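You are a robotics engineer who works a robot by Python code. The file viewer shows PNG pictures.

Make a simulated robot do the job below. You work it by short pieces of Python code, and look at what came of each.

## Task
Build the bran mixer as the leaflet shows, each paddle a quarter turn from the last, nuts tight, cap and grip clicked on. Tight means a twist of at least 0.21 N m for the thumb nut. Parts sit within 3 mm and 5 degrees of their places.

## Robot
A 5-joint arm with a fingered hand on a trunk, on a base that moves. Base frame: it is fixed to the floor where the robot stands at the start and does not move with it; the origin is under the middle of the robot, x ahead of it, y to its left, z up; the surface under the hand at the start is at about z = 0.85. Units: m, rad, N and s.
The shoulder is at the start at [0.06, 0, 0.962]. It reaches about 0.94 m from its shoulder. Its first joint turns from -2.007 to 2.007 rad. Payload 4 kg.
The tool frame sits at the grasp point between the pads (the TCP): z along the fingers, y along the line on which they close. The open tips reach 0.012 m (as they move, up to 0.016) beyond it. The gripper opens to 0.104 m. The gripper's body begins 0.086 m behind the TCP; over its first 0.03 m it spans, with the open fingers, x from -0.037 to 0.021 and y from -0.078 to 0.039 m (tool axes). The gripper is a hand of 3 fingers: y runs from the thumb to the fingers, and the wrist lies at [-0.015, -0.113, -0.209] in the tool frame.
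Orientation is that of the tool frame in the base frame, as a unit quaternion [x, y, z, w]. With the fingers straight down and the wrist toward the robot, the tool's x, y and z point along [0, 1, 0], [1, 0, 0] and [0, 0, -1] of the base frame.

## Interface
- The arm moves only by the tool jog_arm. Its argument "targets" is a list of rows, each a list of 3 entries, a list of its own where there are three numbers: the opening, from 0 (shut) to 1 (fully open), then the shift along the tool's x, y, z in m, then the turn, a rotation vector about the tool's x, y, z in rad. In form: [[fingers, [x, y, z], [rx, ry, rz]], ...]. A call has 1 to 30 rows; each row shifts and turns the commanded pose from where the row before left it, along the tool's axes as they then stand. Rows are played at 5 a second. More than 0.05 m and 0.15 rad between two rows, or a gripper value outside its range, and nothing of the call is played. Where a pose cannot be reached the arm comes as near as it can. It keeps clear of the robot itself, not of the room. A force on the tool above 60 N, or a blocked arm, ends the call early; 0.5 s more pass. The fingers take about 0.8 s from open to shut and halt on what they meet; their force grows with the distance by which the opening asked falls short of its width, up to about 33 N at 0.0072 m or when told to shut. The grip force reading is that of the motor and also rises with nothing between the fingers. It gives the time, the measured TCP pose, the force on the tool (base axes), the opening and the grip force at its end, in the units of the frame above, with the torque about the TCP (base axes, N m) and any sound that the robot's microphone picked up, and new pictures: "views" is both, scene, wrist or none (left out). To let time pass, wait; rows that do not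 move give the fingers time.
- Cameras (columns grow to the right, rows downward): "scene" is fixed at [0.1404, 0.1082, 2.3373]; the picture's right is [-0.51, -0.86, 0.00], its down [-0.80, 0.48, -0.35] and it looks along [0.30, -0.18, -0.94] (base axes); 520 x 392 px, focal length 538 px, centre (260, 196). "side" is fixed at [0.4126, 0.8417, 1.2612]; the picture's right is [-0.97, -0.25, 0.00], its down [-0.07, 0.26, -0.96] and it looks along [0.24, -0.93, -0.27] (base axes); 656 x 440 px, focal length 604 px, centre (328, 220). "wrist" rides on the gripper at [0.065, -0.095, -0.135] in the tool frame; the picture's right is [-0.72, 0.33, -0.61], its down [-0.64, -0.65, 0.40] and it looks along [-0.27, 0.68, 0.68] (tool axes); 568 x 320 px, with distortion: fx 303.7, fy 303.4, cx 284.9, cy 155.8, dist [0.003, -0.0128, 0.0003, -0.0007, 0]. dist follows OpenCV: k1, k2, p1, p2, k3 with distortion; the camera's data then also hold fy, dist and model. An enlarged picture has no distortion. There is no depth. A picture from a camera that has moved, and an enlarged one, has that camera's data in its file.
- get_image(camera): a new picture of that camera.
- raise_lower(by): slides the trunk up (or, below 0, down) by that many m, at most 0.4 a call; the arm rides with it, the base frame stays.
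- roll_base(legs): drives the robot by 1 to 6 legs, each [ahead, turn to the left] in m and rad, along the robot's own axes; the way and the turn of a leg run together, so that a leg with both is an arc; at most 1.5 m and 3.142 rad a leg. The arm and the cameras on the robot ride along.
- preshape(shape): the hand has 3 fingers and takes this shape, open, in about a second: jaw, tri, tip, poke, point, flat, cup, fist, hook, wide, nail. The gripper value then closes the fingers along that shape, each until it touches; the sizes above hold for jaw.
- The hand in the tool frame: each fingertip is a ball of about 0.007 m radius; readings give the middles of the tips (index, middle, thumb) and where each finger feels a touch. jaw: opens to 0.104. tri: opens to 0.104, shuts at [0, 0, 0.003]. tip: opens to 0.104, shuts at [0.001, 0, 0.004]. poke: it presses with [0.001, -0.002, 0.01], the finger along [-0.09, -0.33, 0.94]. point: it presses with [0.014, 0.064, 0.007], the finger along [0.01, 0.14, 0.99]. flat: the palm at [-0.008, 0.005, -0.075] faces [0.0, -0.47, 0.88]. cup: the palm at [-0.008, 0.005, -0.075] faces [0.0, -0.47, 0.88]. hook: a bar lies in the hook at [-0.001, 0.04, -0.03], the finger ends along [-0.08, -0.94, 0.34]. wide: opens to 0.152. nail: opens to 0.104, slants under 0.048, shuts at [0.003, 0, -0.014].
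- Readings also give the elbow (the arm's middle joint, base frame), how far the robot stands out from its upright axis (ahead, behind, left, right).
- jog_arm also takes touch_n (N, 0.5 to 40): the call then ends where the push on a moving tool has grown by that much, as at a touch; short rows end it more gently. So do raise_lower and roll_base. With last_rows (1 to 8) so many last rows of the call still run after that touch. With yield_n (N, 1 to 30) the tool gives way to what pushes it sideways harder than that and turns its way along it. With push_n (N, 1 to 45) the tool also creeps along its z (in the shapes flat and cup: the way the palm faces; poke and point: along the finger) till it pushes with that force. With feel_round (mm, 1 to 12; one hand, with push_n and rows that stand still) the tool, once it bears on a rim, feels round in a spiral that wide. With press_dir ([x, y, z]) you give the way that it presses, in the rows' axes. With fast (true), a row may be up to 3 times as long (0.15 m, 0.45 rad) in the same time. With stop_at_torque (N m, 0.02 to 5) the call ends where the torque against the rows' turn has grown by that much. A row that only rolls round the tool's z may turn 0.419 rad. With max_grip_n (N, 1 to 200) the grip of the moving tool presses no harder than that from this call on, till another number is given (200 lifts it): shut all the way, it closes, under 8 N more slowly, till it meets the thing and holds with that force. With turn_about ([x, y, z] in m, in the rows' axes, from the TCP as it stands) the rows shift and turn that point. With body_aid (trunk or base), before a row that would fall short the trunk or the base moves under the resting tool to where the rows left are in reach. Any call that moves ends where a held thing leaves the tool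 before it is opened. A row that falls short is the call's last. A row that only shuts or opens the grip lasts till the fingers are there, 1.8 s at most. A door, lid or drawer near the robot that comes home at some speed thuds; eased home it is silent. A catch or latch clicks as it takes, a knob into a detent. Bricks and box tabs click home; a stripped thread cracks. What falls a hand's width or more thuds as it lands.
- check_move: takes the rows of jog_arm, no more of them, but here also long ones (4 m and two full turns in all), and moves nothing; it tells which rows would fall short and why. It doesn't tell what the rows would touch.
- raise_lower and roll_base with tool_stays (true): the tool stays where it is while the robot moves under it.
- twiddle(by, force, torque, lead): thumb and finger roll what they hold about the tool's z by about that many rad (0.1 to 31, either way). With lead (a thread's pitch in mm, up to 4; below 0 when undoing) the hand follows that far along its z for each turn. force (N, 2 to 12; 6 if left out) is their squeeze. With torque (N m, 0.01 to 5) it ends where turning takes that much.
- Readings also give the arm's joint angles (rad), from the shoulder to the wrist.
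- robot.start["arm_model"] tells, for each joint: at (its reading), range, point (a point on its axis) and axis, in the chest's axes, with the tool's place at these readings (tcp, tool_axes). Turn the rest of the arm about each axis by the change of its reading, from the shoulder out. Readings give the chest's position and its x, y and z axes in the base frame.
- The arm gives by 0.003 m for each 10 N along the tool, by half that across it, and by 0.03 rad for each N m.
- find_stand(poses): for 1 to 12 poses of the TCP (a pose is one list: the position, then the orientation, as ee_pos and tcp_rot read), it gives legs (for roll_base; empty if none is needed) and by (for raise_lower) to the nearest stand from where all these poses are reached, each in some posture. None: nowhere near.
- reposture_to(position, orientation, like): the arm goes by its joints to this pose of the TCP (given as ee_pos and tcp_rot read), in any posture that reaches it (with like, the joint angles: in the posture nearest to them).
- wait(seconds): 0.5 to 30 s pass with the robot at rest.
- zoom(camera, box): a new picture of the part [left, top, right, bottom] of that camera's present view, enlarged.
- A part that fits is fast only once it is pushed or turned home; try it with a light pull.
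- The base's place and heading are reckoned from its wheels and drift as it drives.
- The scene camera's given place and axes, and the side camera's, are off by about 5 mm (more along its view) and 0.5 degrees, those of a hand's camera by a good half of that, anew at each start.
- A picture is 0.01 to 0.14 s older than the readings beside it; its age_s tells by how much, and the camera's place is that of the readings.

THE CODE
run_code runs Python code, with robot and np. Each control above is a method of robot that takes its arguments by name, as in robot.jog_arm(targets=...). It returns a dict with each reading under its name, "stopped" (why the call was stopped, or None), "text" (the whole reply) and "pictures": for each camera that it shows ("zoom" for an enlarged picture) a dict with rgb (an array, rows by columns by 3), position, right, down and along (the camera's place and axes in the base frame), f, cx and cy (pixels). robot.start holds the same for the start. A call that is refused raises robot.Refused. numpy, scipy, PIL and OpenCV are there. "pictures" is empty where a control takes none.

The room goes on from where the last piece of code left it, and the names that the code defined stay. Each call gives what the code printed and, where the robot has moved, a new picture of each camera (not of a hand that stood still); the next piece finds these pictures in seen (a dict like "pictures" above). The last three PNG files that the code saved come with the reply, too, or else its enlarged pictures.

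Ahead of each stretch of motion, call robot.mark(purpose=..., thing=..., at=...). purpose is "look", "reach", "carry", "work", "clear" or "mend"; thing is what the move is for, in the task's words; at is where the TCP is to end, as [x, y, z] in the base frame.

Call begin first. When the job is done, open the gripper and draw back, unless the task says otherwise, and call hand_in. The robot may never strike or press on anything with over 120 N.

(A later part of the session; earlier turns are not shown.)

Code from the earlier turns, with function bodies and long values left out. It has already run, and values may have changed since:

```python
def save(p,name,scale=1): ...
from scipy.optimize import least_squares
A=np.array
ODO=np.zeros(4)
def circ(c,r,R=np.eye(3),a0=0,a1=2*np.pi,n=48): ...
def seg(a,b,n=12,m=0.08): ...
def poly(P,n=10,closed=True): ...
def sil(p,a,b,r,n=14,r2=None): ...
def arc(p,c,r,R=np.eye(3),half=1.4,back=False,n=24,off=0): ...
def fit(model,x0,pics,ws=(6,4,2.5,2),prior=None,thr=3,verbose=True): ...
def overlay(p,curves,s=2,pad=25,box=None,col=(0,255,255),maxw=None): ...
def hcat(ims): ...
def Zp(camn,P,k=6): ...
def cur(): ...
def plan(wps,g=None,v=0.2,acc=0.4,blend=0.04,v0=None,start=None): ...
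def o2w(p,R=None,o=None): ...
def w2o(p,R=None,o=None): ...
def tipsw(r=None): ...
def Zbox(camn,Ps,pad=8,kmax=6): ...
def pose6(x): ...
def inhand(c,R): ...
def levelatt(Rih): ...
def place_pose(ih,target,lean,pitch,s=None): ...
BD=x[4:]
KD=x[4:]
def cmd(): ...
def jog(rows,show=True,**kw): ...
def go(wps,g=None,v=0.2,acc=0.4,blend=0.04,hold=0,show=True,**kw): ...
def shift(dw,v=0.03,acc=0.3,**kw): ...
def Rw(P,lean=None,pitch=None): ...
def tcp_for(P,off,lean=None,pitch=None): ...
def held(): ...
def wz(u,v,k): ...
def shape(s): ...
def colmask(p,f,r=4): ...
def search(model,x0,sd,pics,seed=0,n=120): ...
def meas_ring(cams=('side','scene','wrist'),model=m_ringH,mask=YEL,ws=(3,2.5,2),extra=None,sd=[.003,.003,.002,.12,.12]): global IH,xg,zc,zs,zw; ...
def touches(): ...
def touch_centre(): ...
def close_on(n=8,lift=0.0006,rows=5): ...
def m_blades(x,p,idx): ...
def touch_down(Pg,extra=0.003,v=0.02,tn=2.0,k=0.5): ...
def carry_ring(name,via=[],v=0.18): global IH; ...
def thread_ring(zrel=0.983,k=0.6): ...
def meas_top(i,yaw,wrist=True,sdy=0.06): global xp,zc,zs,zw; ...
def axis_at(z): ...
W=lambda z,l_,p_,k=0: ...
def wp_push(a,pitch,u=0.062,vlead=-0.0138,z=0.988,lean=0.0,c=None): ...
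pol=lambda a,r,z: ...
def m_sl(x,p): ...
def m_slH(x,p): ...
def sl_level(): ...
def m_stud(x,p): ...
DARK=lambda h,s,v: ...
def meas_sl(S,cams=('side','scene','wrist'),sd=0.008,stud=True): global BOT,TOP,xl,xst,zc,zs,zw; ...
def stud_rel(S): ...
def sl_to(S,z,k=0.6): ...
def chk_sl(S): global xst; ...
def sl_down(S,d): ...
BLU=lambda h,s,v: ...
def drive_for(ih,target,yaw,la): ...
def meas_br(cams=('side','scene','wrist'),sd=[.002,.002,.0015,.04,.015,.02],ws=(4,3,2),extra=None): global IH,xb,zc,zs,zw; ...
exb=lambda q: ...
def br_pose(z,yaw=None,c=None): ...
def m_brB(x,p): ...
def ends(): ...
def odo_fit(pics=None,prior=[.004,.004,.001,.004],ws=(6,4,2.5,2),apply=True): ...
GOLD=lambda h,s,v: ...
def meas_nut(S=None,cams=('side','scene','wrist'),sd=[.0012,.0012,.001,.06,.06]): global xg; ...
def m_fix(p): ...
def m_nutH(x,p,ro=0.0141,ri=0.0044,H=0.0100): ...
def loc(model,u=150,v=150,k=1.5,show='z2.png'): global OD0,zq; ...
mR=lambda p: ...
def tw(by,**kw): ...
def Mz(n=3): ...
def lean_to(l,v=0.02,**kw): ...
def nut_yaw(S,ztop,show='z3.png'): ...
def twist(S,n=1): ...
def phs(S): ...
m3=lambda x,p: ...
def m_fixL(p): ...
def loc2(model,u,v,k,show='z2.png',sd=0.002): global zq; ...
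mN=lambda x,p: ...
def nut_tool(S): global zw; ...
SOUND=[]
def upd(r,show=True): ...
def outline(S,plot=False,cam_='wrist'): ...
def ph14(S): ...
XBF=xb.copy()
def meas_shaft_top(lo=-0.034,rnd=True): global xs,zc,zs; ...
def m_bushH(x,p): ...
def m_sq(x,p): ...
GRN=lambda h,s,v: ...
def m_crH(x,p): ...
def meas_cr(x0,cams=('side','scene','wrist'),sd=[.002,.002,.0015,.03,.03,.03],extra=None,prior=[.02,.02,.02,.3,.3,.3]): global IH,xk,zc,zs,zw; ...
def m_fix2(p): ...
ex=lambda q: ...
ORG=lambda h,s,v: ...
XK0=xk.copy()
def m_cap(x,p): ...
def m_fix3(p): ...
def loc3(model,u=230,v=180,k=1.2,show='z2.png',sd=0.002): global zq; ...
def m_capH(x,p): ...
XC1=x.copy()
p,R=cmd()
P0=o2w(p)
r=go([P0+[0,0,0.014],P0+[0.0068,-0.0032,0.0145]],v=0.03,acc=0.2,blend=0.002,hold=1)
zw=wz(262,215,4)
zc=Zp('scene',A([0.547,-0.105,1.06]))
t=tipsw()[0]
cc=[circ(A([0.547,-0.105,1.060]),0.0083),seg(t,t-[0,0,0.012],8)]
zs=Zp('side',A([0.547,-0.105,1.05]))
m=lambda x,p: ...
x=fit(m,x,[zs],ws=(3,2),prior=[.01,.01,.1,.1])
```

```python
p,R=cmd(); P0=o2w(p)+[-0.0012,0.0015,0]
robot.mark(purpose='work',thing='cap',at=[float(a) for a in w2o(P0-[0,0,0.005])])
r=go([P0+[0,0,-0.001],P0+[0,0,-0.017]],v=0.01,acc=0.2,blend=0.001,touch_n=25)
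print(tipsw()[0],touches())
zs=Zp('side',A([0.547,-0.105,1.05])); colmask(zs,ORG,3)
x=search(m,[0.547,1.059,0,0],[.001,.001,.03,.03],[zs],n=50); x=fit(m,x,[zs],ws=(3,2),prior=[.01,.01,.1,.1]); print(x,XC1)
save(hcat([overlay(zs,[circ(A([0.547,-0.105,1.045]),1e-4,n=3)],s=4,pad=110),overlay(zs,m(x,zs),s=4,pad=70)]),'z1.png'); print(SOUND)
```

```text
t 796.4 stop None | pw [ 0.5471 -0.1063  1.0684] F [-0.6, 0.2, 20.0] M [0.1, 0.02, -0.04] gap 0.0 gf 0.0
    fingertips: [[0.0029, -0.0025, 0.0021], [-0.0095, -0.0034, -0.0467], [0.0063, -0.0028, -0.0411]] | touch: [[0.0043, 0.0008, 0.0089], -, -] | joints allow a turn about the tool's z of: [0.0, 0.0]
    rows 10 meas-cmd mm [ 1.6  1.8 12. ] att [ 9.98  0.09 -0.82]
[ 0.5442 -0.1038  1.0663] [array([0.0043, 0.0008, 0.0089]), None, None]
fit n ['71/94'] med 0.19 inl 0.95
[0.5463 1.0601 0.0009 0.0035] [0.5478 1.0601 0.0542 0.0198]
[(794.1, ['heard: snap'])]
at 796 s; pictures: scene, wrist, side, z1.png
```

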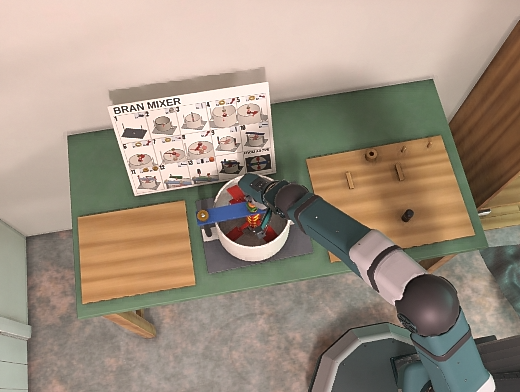

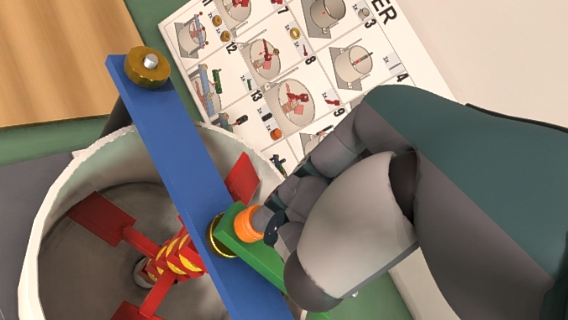

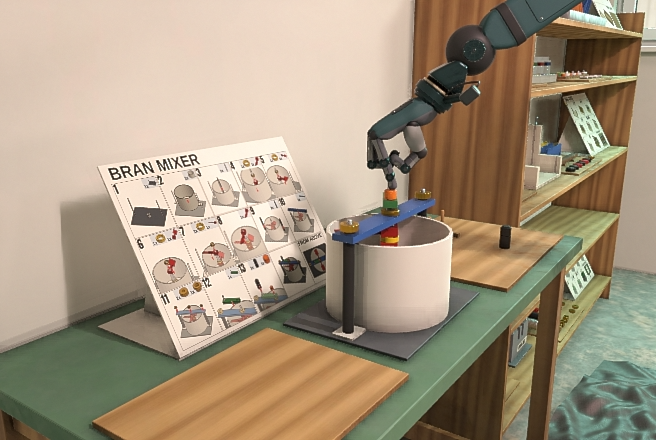

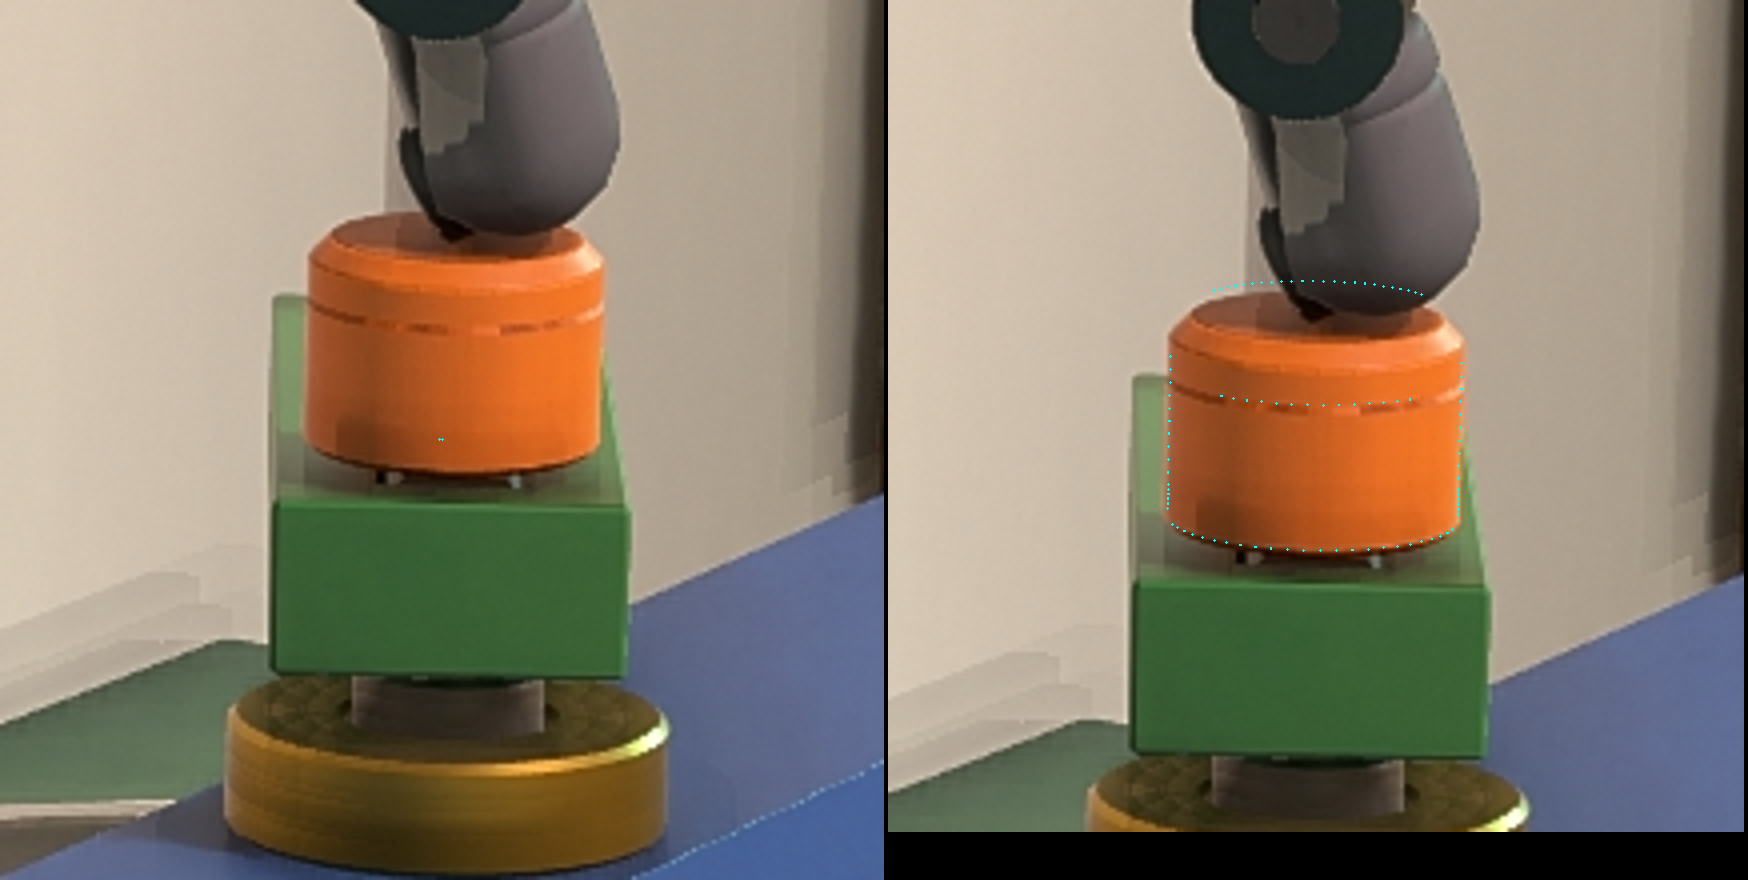

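```python
ATT=[0,0]
Pg=tcp_for(A([0.5478,-0.1052,1.0572]),[-0.002,-0.001,0]); print(Pg)
robot.mark(purpose='reach',thing='cap',at=[float(a) for a in w2o(Pg)])
p,R=cmd(); P0=o2w(p)
r=go([P0+[0,0,0.016],Pg+[0,0,0.028]],v=0.06,acc=0.3,blend=0.005,show=False)
shape('jaw')
r=go([dict(p=Pg+[0,0,0.018],g=0.5),dict(p=Pg,g=0.31)],v=0.035,acc=0.3,blend=0.005,hold=1)
zs=Zp('side',A([0.547,-0.105,1.05])); zw=wz(262,215,4)
cc=[circ(A([0.5478,-0.1052,1.060]),0.0083)]
save(hcat([overlay(zs,cc,s=2,pad=140),overlay(zw,cc,s=1.5,box='all')]),'z1.png'); print(tipsw())
```

```text
[ 0.5484 -0.1031  1.0572]
t 801.0 stop None | pw [ 0.549  -0.1023  1.0572] F [0.6, 0.5, 0.8] M [0.0, -0.02, 0.0] gap 0.0327 gf 0.2
    fingertips: [[0.0061, 0.0227, 0.0026], [-0.0099, 0.0217, 0.0037], [0.0002, -0.0233, 0.0033]] | joints allow a turn about the tool's z of: [0.0, 0.0]
    rows 6 meas-cmd mm [ 0.5  0.7 -0. ] att [10.3   0.25  0.06]
[[ 0.5703 -0.0923  1.0546]
 [ 0.5721 -0.1083  1.0534]
 [ 0.5259 -0.1063  1.0539]]
at 801 s; pictures: scene, wrist, side, z1.png
```

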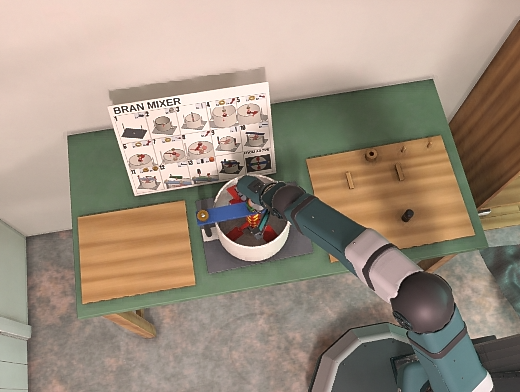

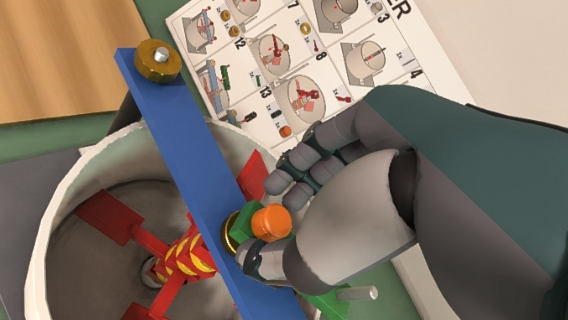

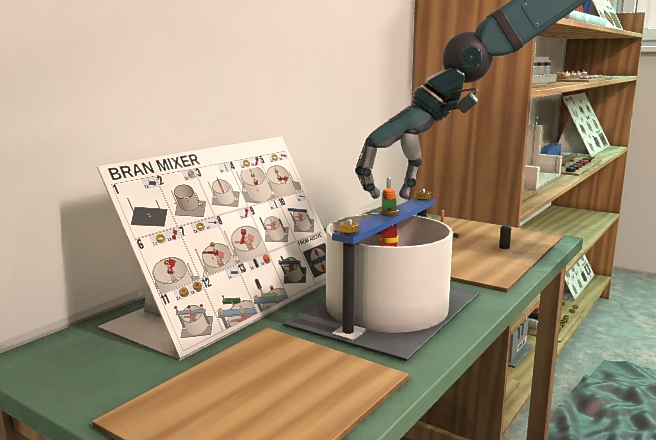

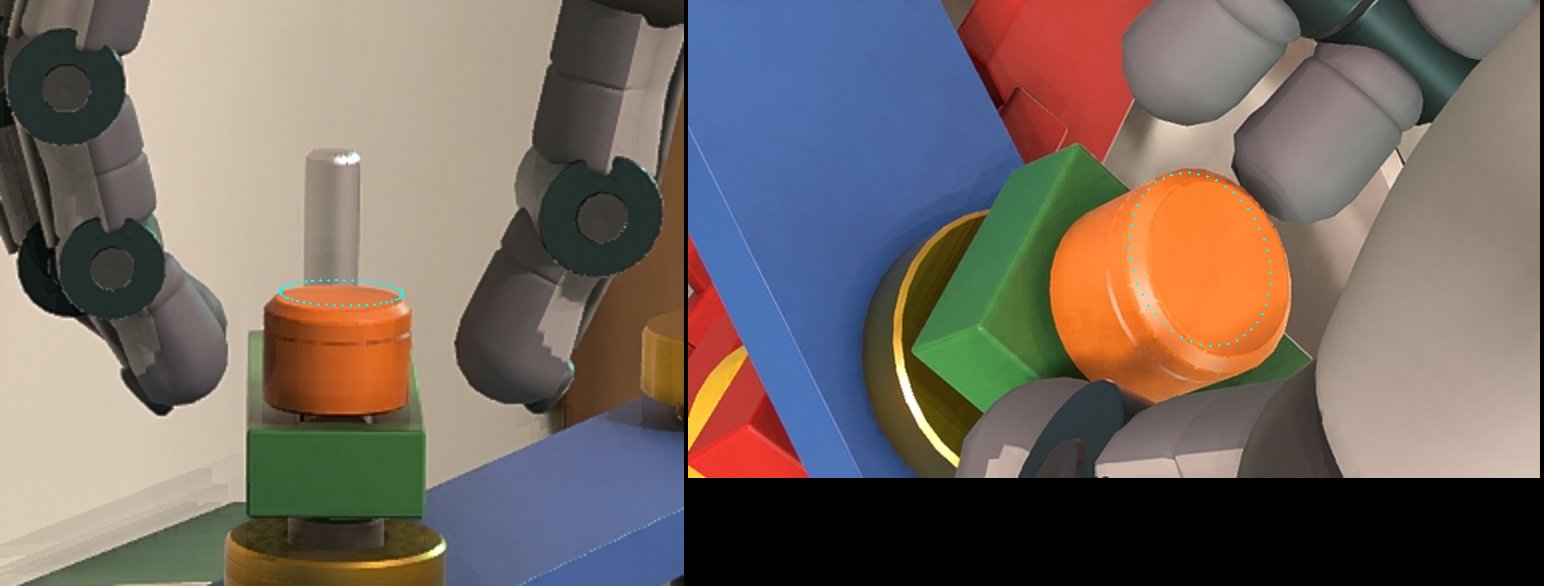

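```python
rows,_=plan([o2w(cmd()[0])+[0.0002,-0.0028,0]],g=0.27,v=0.02,acc=0.3,start=cmd())
r=jog(rows+[[0,[0,0,0],[0,0,0]]]*4,max_grip_n=12)
za=Zp('side',A([0.547,-0.105,1.035]))
robot.mark(purpose='work',thing='cap',at=[float(a) for a in cmd()[0]+[0,0,0.003]])
r=shift([0,0,0.0035],v=0.008,hold=2,touch_n=5)
zb=Zp('side',A([0.547,-0.105,1.035]))
cc=[circ(A([0.547,-0.105,1.035]),1e-4,n=3)]
save(hcat([overlay(q,cc,s=3,pad=150) for q in (za,zb)]),'z1.png')
```

```text
t 803.3 stop None | pw [ 0.5476 -0.1056  1.056 ] F [-0.4, 0.2, -1.0] M [0.0, -0.01, 0.04] gap 0.0138 gf 8.3
    mean force: [0.2, 0.02, -0.12] | fingertips: [[0.005, 0.0137, 0.0032], [-0.0113, 0.0106, 0.004], [0.0009, -0.0139, 0.0032]] | touch: [[0.0042, 0.0099, 0.0037], [-0.0082, 0.0082, 0.0021], [0.0015, -0.0094, 0.0021]] | joints allow a turn about the tool's z of: [0.0, 0.0]
    rows 6 meas-cmd mm [-1.   0.3 -1.2] att [10.3   0.01  0.16]
t 804.5 stop None | pw [ 0.5491 -0.1053  1.0578] F [0.0, -0.5, -3.6] M [0.03, 0.01, -0.01] gap 0.0127 gf 11.9
    mean force: [-0.03, 0.36, -2.88] | fingertips: [[0.0055, 0.0126, 0.0035], [-0.0124, 0.0115, 0.0038], [0.0009, -0.0139, 0.0032]] | touch: [[0.0034, 0.0101, 0.0032], [-0.0078, 0.0091, 0.0032], [0.0009, -0.0081, 0.0027]] | joints allow a turn about the tool's z of: [0.0, 0.0]
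    rows 5 meas-cmd mm [ 0.5  0.6 -2.9] att [10.3   0.01  0.16]
at 805 s; pictures: scene, wrist, side, z1.png
```

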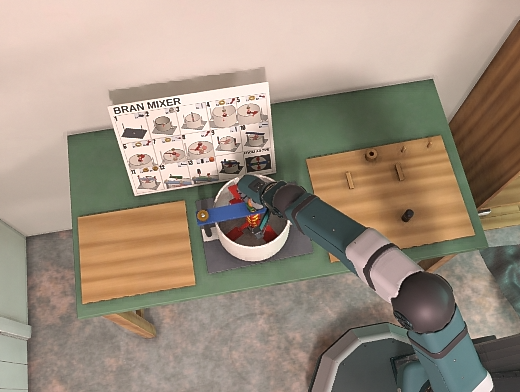

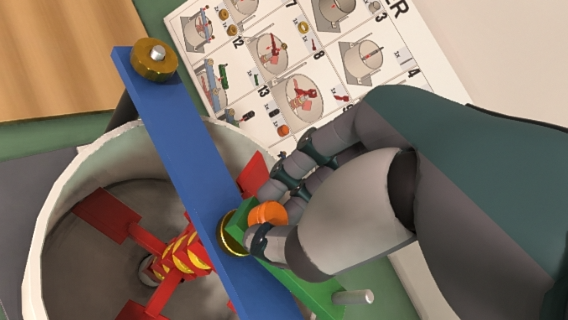

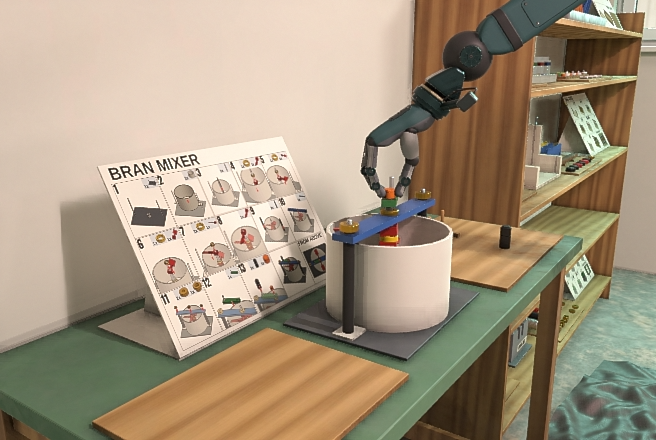

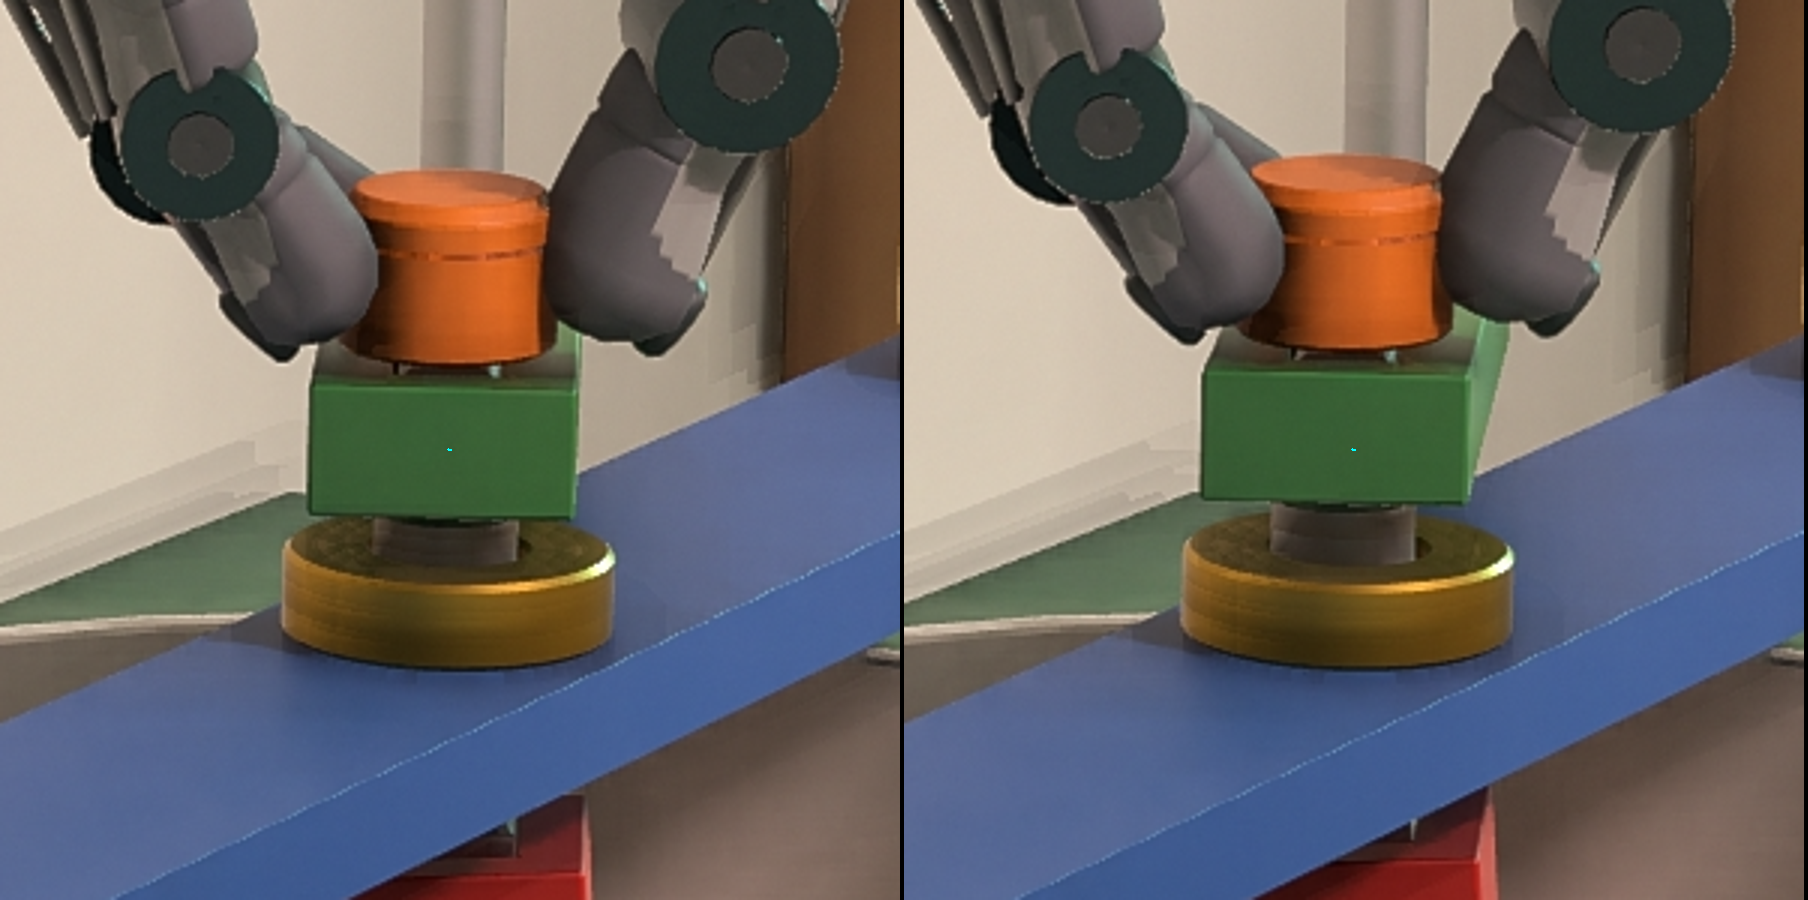

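```python
c0=o2w(cmd()[0])
robot.mark(purpose='clear',thing='cap',at=[float(a) for a in w2o(c0+[0,0,0.05])])
rows,_=plan([c0-[0,0,0.0035]],v=0.01,acc=0.3,start=cmd())
r=jog(rows+[[0.36,[0,0,0],[0,0,0]]]*2,show=False)
ODO_A=ODO.copy(); Pc=cmd()[0].copy(); ODO[:]=[0.0005,-0.0046,-0.0018,-0.004]; c0=o2w(Pc)
GRP=A([0.3432,-0.4914,0.9076]); ATT=[0,0]
Pg=tcp_for(A([GRP[0],GRP[1],0.8965]),[-0.0013,-0.001,0]); print(Pg)
robot.mark(purpose='reach',thing='grip',at=[float(a) for a in w2o(Pg)])
r=go([c0+[0,0,0.055],A([0.46,-0.26,1.10]),Pg+[0.01,0.02,0.12],Pg+[0,0,0.034]],g=0.38,v=0.25,acc=0.35,blend=0.045,hold=1)
def m_grip(x,p):
    c,R=pose6([*x[:5],0]); ro=0.0122; Hc=0.0503
    out=[arc(p,c-R[:,2]*Hc,ro-0.0002,R,half=1.3)]+sil(p,c-R[:,2]*.007,c-R[:,2]*.049,ro,n=24)
    out.append(arc(p,c-R[:,2]*0.0002,0.008,R,back=True,half=1.0,n=14))
    return out
zw=Zbox('wrist',A([GRP+[0,0,.003],GRP-[0,0,.052]]),30); zw['wk']=2
m=lambda x,p:m_grip([x[0],x[1],GRP[2],0,0],p)
x=search(m,GRP[:2],[.002,.002],[zw],n=50); x=fit(m,x,[zw],ws=(3,2)); print(x,x-GRP[:2])
zs=Zp('side',GRP+[0,0,0.0])
save(hcat([overlay(zw,m(x,zw),s=1.5,box='all'),overlay(zs,m(GRP[:2],zs),s=2,pad=120)]),'z2.png')
meas_cr(XK0,cams=('side','scene'),extra=ex,sd=[.001,.001,.001,.02,.02,.08]); XK1=xk.copy()
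```

```text
[ 0.3447 -0.4908  0.8965]
t 809.8 stop None | pw [ 0.3444 -0.49    0.93  ] F [0.1, -0.9, -0.2] M [0.0, 0.0, 0.0] gap 0.0393 gf 0.1
    fingertips: [[0.0056, 0.0272, 0.0044], [-0.0101, 0.0269, 0.0045], [-0.0003, -0.0272, 0.0027]] | joints allow a turn about the tool's z of: [0.0, 0.0]
    rows 16 meas-cmd mm [-0.4  0.8 -0.5] att [-32.51   0.01   0.26]
fit n ['77/86'] med 0.23 inl 0.9
[ 0.3427 -0.4929] [-0.0005 -0.0015]
fit n ['90/96', '86/100'] med 0.33 inl 0.74
crank [ 0.5481 -0.1064  1.0426] [ -1.4   4.3 -84.8] in hand [ 0.4329 -0.0366 -0.1124] level [-2.5 -3.5]
at 810 s; pictures: scene, wrist, side, z2.png, z1.png
```

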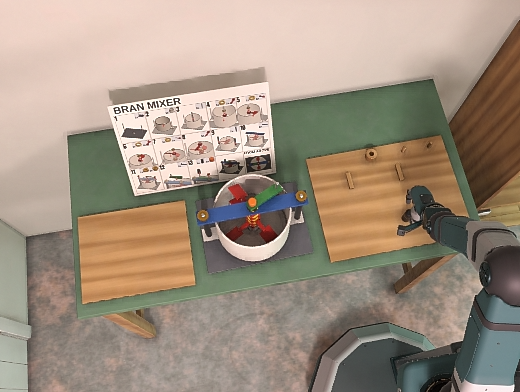

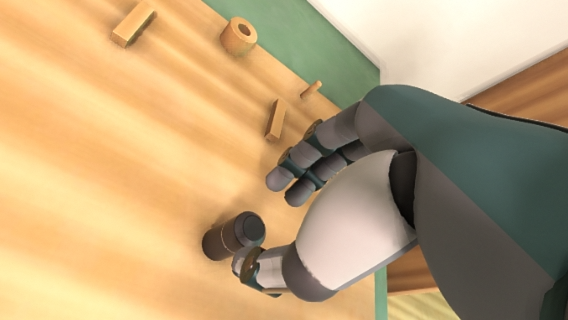

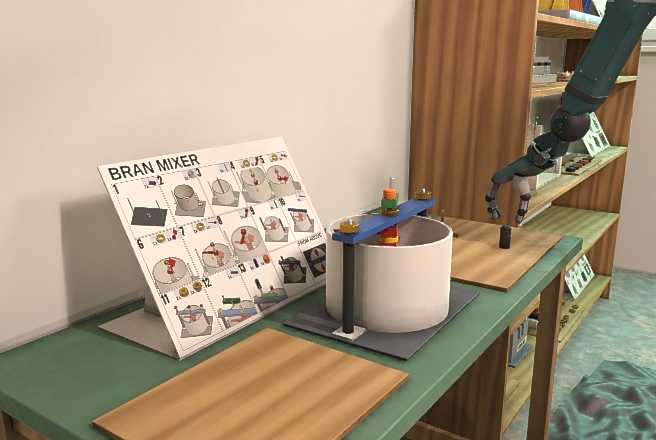

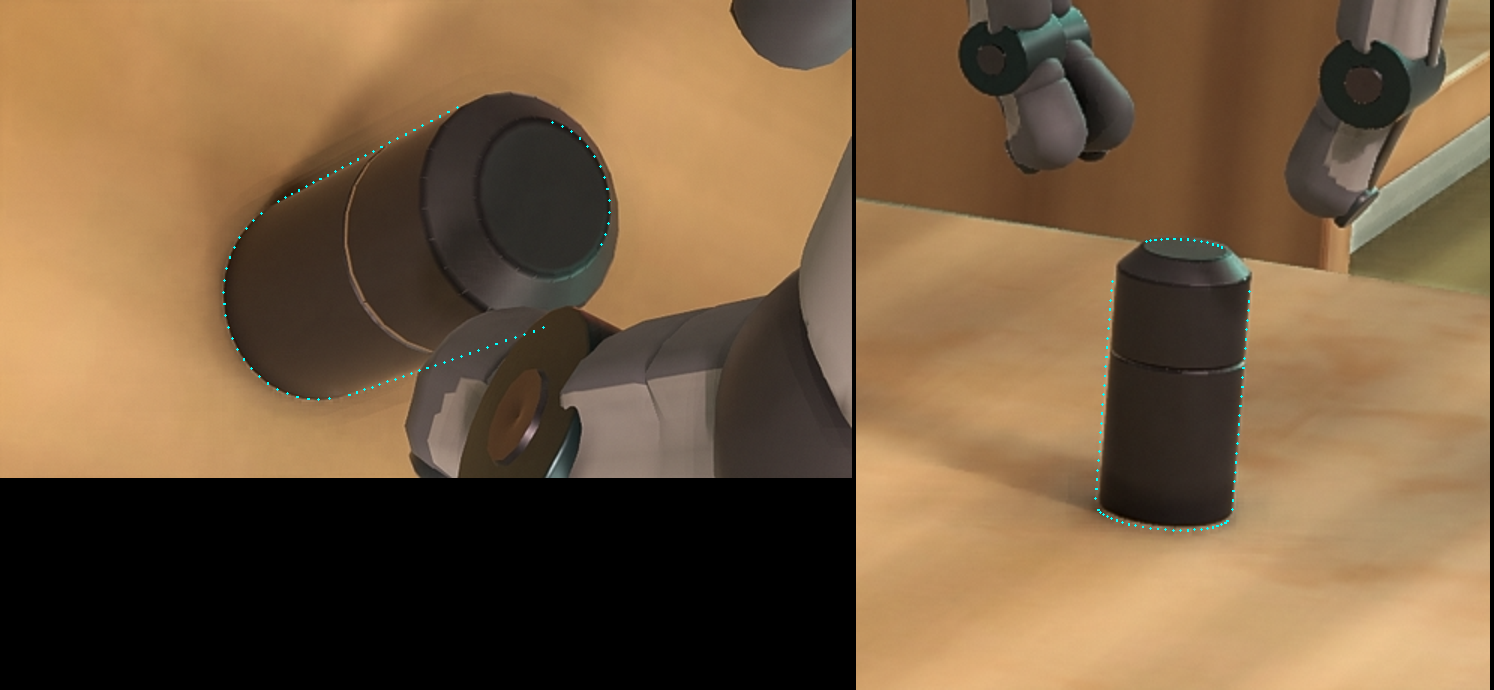

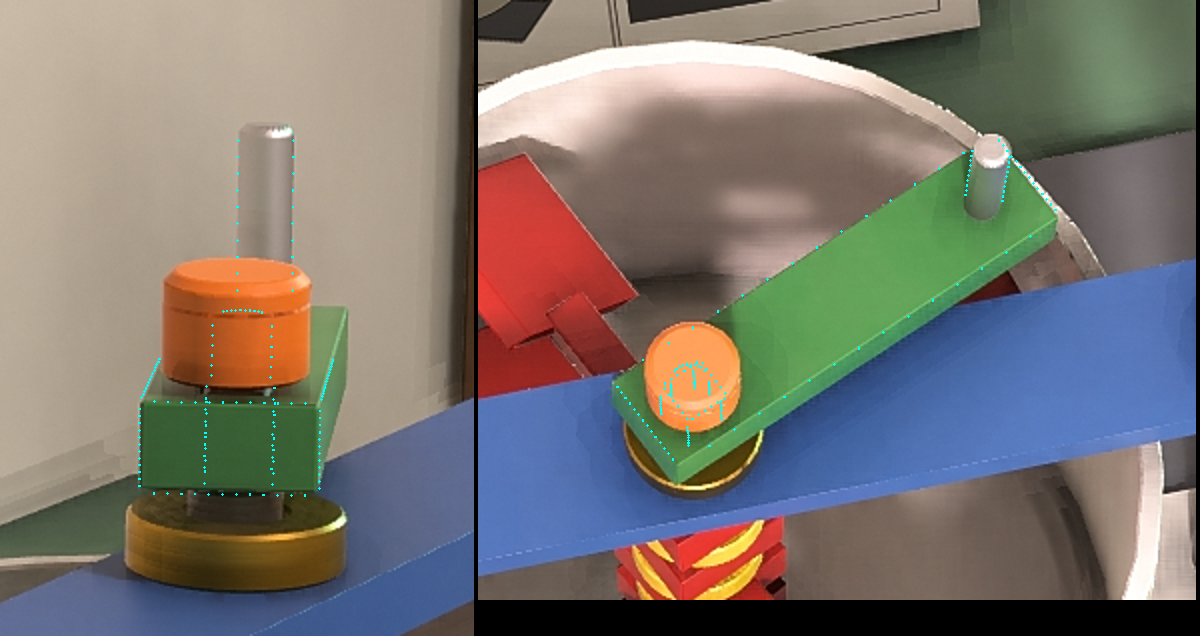

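```python
def m_cr2(x,p):
    c,R=pose6(x); a,b,Wh,hh,D=KD; e=lambda u,v,w=0:c+R@A([u,v,w]); T=-0.0120
    pin=sil(p,e(D,0,.008),e(D,0,.025),0.004,n=10)
    if p['cam']=='side':
        return poly([e(-a,Wh),e(-a,-Wh),e(-a,-Wh,T),e(-a,Wh,T)],12)+[seg(e(b,-Wh),e(b,-0.005),10),seg(e(0.03,-Wh),e(b,-Wh),14),seg(e(0.0,-Wh,T),e(b,-Wh,T),14)]+pin
    return [seg(e(0.02,Wh),e(0.07,Wh),20),seg(e(-a,-Wh),e(b,-Wh),30),seg(e(-a,-Wh,T),e(b,-Wh,T),30),seg(e(-a,Wh),e(-a,-Wh),12),seg(e(b,0.0),e(b,-Wh),10)]+pin
XK1=fit(m_cr2,xk,[zs,zc],ws=(3,2,1.5)); print(XK1[:3],np.degrees(XK1[3:]))
ck,Rk=pose6(XK1); PT=ck+Rk@A([KD[4],0,0.028]); print('pin top',PT,'axis',Rk[:,2])
save(hcat([overlay(q,m_cr2(XK1,q)+[circ(PT,0.003,Rk,n=12)],s=3,pad=30) for q in (zs,zc)]),'z1.png')
Pg=tcp_for(A([x[0],x[1],0.8965]),[-0.0013,-0.001,0])
e=(cur()[0]-cmd()[0])*[1,1,0]*0.5
r=go([Pg-e+[0,0,0.015],Pg-e],v=0.05,acc=0.3,blend=0.005,hold=1)
c,R=o2w(*cur()); print('grip in tool',R.T@(A([*x,0.8925])-c))
zw=Zbox('wrist',A([GRP+[0,0,.003],GRP-[0,0,.052]]),30); zw['wk']=2
x2=search(m,x,[.001,.001],[zw],n=50); x2=fit(m,x2,[zw],ws=(3,2)); print('grip in tool (picture)',R.T@(A([*x2,0.8925])-c))
save(overlay(zw,m(x2,zw),s=1.5,box='all'),'z2.png')
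```

```text
fit n ['105/106', '120/122'] med 0.32 inl 0.92
[ 0.5483 -0.1062  1.0428] [ -0.2575   4.811  -84.6735]
pin top [ 0.5557 -0.1842  1.0643] axis [ 0.0123 -0.0831  0.9965]
t 811.2 stop None | pw [ 0.3438 -0.4914  0.8955] F [0.6, 0.3, 0.6] M [0.05, -0.03, -0.01] gap 0.0393 gf 0.1
    fingertips: [[0.0056, 0.0272, 0.0044], [-0.0101, 0.0269, 0.0045], [-0.0003, -0.0272, 0.0027]] | joints allow a turn about the tool's z of: [0.0, 0.0]
    rows 6 meas-cmd mm [-0.6  1.3 -1. ] att [-32.51  -0.15   0.21]
grip in tool [-0.0018 -0.0001  0.003 ]
fit n ['80/86'] med 0.33 inl 0.86
grip in tool (picture) [-0.0023 -0.0002  0.003 ]
at 811 s; pictures: scene, wrist, side, z1.png, z2.png
```

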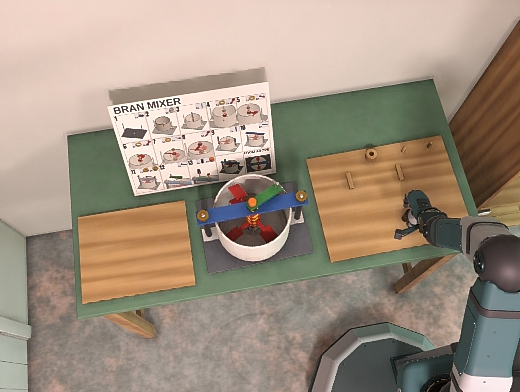

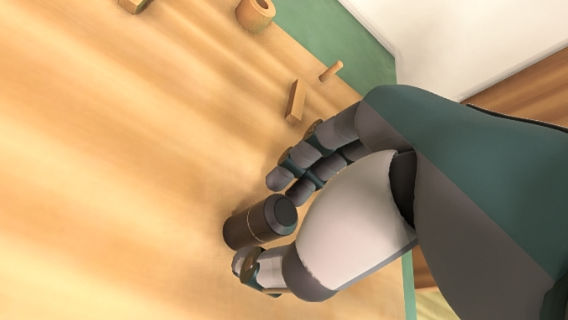

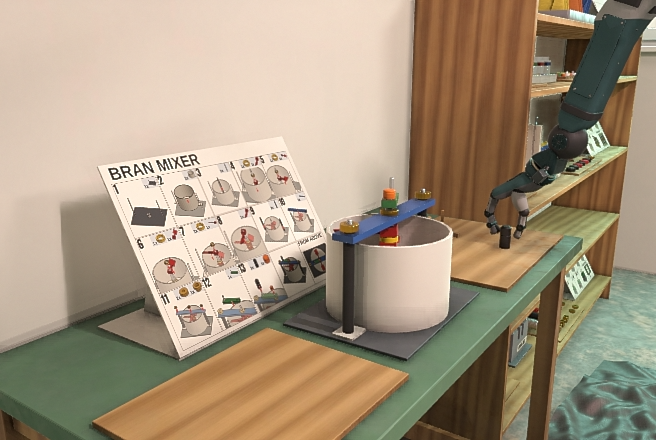

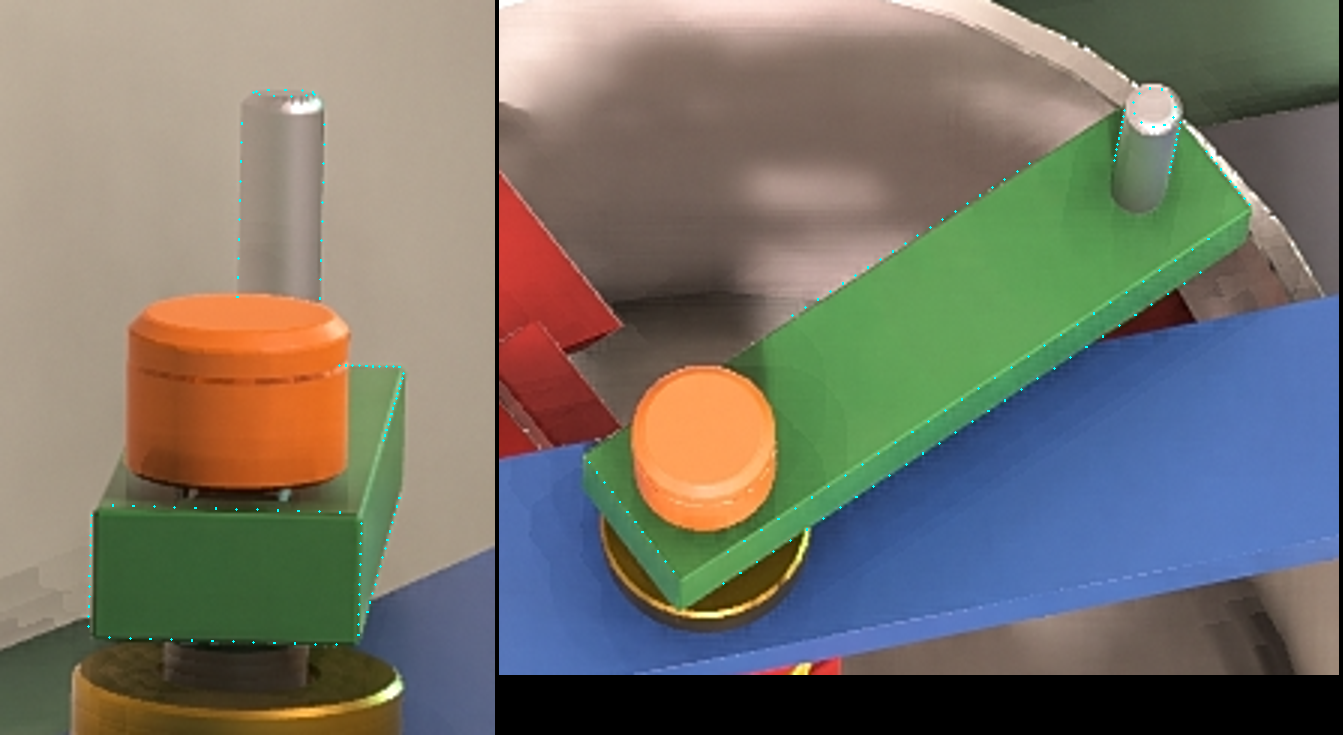

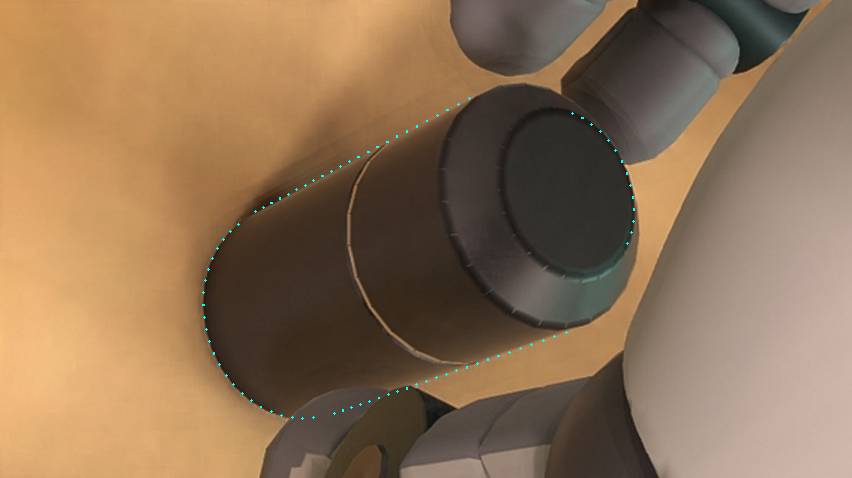

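```python
r=close_on(12,lift=0.0)
print(touches())
try: print(touch_centre())
except Exception as e: print(e)
c,R=o2w(*cur())
zw=Zbox('wrist',A([GRP+[0,0,.003],GRP-[0,0,.052]]),30); zw['wk']=2
zs=Zp('side',GRP-[0,0,0.02])
xg=fit(m_grip,A([*x2,GRP[2],0,0]),[zw],ws=(4,3,2),prior=[.01,.01,.0003,.1,.1]); print(xg); IH=inhand(*pose6([*xg,0])); print(IH[0],np.degrees(levelatt(IH[1])))
save(hcat([overlay(zw,m_grip(xg,zw),s=1.5,box='all'),overlay(zs,m_grip(xg,zs),s=2,pad=80)]),'z2.png')
```

```text
t 813.3 stop None | pw [ 0.3438 -0.4913  0.8959] F [-0.9, 0.2, 1.1] M [0.0, 0.0, -0.02] gap 0.0165 gf 8.2
    mean force: [0.06, 0.04, 0.18] | fingertips: [[0.0058, 0.0117, 0.0036], [-0.0103, 0.0117, 0.0034], [0.0002, -0.0201, 0.0029]] | touch: [[0.0043, 0.0084, 0.0038], [-0.008, 0.0072, 0.004], [-0.0005, -0.0138, 0.0028]] | joints allow a turn about the tool's z of: [0.0, 0.0]
    rows 6 meas-cmd mm [-0.6  1.4 -0.6] att [-32.51  -0.15   0.21]
[array([0.0043, 0.0084, 0.0038]), array([-0.008 ,  0.0072,  0.004 ]), array([-0.0005, -0.0138,  0.0028])]
(array([-0.0009, -0.0021,  0.0035]), np.float64(0.011708330226125835))
fit n ['57/86'] med 0.33 inl 0.71
[ 0.3432 -0.4926  0.9076 -0.0027  0.0191]
[-0.0014  0.0001 -0.0117] [ 0.5782 -0.628 ]
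at 813 s; pictures: scene, wrist, side, z2.png
```

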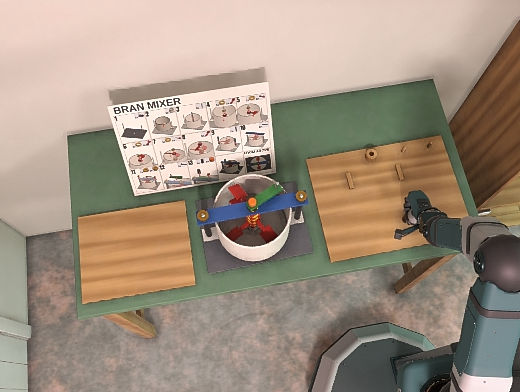

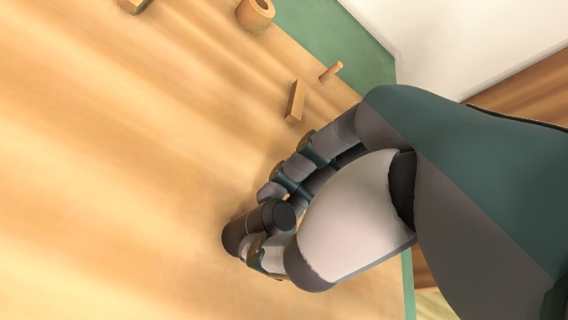

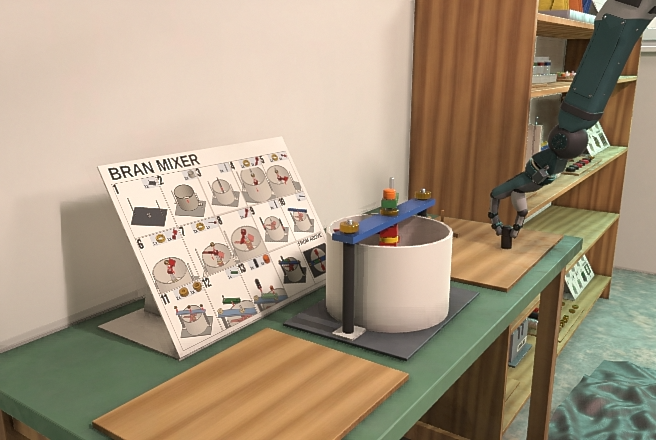

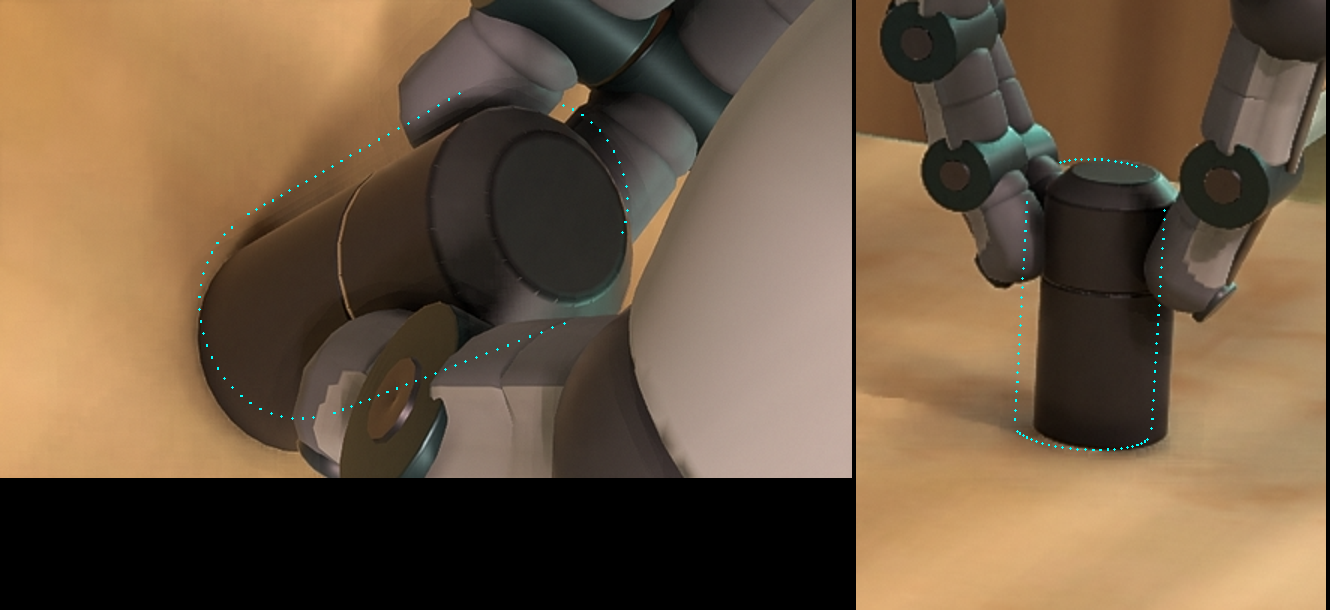

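```python
x1=search(m_grip,A([x2[0]-0.002,x2[1]+0.001,GRP[2],0,0]),[.002,.002,.0003,.03,.03],[zw],n=70); xg=fit(m_grip,x1,[zw],ws=(3,2),prior=[.01,.01,.0003,.1,.1]); IH=inhand(*pose6([*xg,0])); print(xg,IH[0],np.degrees(levelatt(IH[1])))
Pc=cmd()[0].copy(); ODO_B=ODO.copy(); ODO[:]=ODO_A; c0=o2w(Pc); print(ODO)
ax=Rk[:,2].copy()
def att_for(ih,axis,P):
    s=least_squares(lambda a:(Rw(P,a[0],a[1])@ih[1][:,2]-axis)[:2],[0,0]); return s.x
le,pi_=att_for(IH,ax,PT+[0,0,0.05]); print(np.degrees([le,pi_])); ATT=[le,pi_]
Pt,_=place_pose(IH,PT+ax*(0.0503+0.008),le,pi_); print(Pt)
robot.mark(purpose='carry',thing='grip',at=[float(a) for a in w2o(Pt-ax*0.036)])
r=go([dict(p=c0+[0,0,0.09],lean=0,pitch=0),A([0.44,-0.36,1.13]),Pt+[-0.01,-0.015,0.022],Pt],v=0.22,acc=0.33,blend=0.05,hold=1)
print(touch_centre())
def m_fix4(p):
    c,R=pose6(XBF); Lh,Wh=BD[:2]; e=lambda u,v,w=0:c+R@A([u,v,w])
    out=[seg(e(0.11,-Wh),e(0.03,-Wh),24),seg(e(0.11,Wh),e(-0.08,Wh),40),seg(e(0.11,Wh,-0.0105),e(-0.08,Wh,-0.0105),40)]
    ck,Rk=pose6(XK1); a,b,W2,hh,D=KD; k=lambda u,v,w=0:ck+Rk@A([u,v,w])
    out+=[seg(k(-a,W2),k(-a,-W2),14),seg(k(-a,-W2),k(b,-W2),34),seg(k(0.02,W2),k(0.06,W2),24),seg(k(-a,-W2,-.012),k(b,-W2,-.012),34),seg(k(-a,-W2),k(-a,-W2,-.012),8),seg(k(b,-W2),k(b,-W2,-.012),8)]+sil(p,k(D,0,.003),k(D,0,.02),0.004,n=12)
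    return out
loc3(m_fix4,u=200,v=190,k=1.25)
exk=lambda q:sil(q,PT-ax*0.027,PT-ax*0.001,0.004,n=14)+[circ(PT,0.003,Rk,n=12)]
meas_ring(model=m_grip,mask=None,extra=exk,sd=[.002,.002,.0015,.04,.04])
c,R=pose6([*xg,0]); print('bottom',c-R[:,2]*0.0503,'pin',PT,'axis',R[:,2],ax)
```

```text
fit n ['72/86'] med 0.11 inl 0.84
[ 0.3401 -0.492   0.9075 -0.0092  0.0293] [-0.0026 -0.0028 -0.0116] [ 1.2053 -0.9166]
[ 0.0023 -0.0048 -0.0013 -0.0024]
[5.8878 0.2203]
[ 0.5594 -0.1856  1.1111]
t 817.1 stop None | pw [ 0.5582 -0.1857  1.1086] F [-0.3, 0.9, -0.2] M [0.01, -0.01, 0.0] gap 0.0153 gf 8.2
    fingertips: [[0.0064, 0.0121, 0.0021], [-0.0103, 0.0117, 0.0034], [-0.0013, -0.0196, 0.0031]] | touch: [[0.0043, 0.0066, 0.0032], [-0.0073, 0.0067, 0.0038], [-0.0009, -0.015, 0.0036]] | joints allow a turn about the tool's z of: [0.0, 0.0]
    rows 17 meas-cmd mm [-1.3 -0.1 -2.5] att [-5.12  5.75  0.18]
(array([-0.0016, -0.0034,  0.0035]), np.float64(0.011611569872587822))
fit n ['229/250'] med 0.25 inl 0.94
odo shift [-1.3 -0.2  0.7]
fit n ['78/86', '62/86', '72/86'] med 0.47 inl 0.67
part [ 0.5542 -0.189   1.1203] tilt [6.4 0.2] in hand [-0.0022 -0.0024 -0.0114] level [-0.6 -0.6]
bottom [ 0.5541 -0.1834  1.0704] pin [ 0.5557 -0.1842  1.0643] axis [ 0.003  -0.1113  0.9938] [ 0.0123 -0.0831  0.9965]
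at 817 s; pictures: scene, wrist, side, z2.png, z1.png
```

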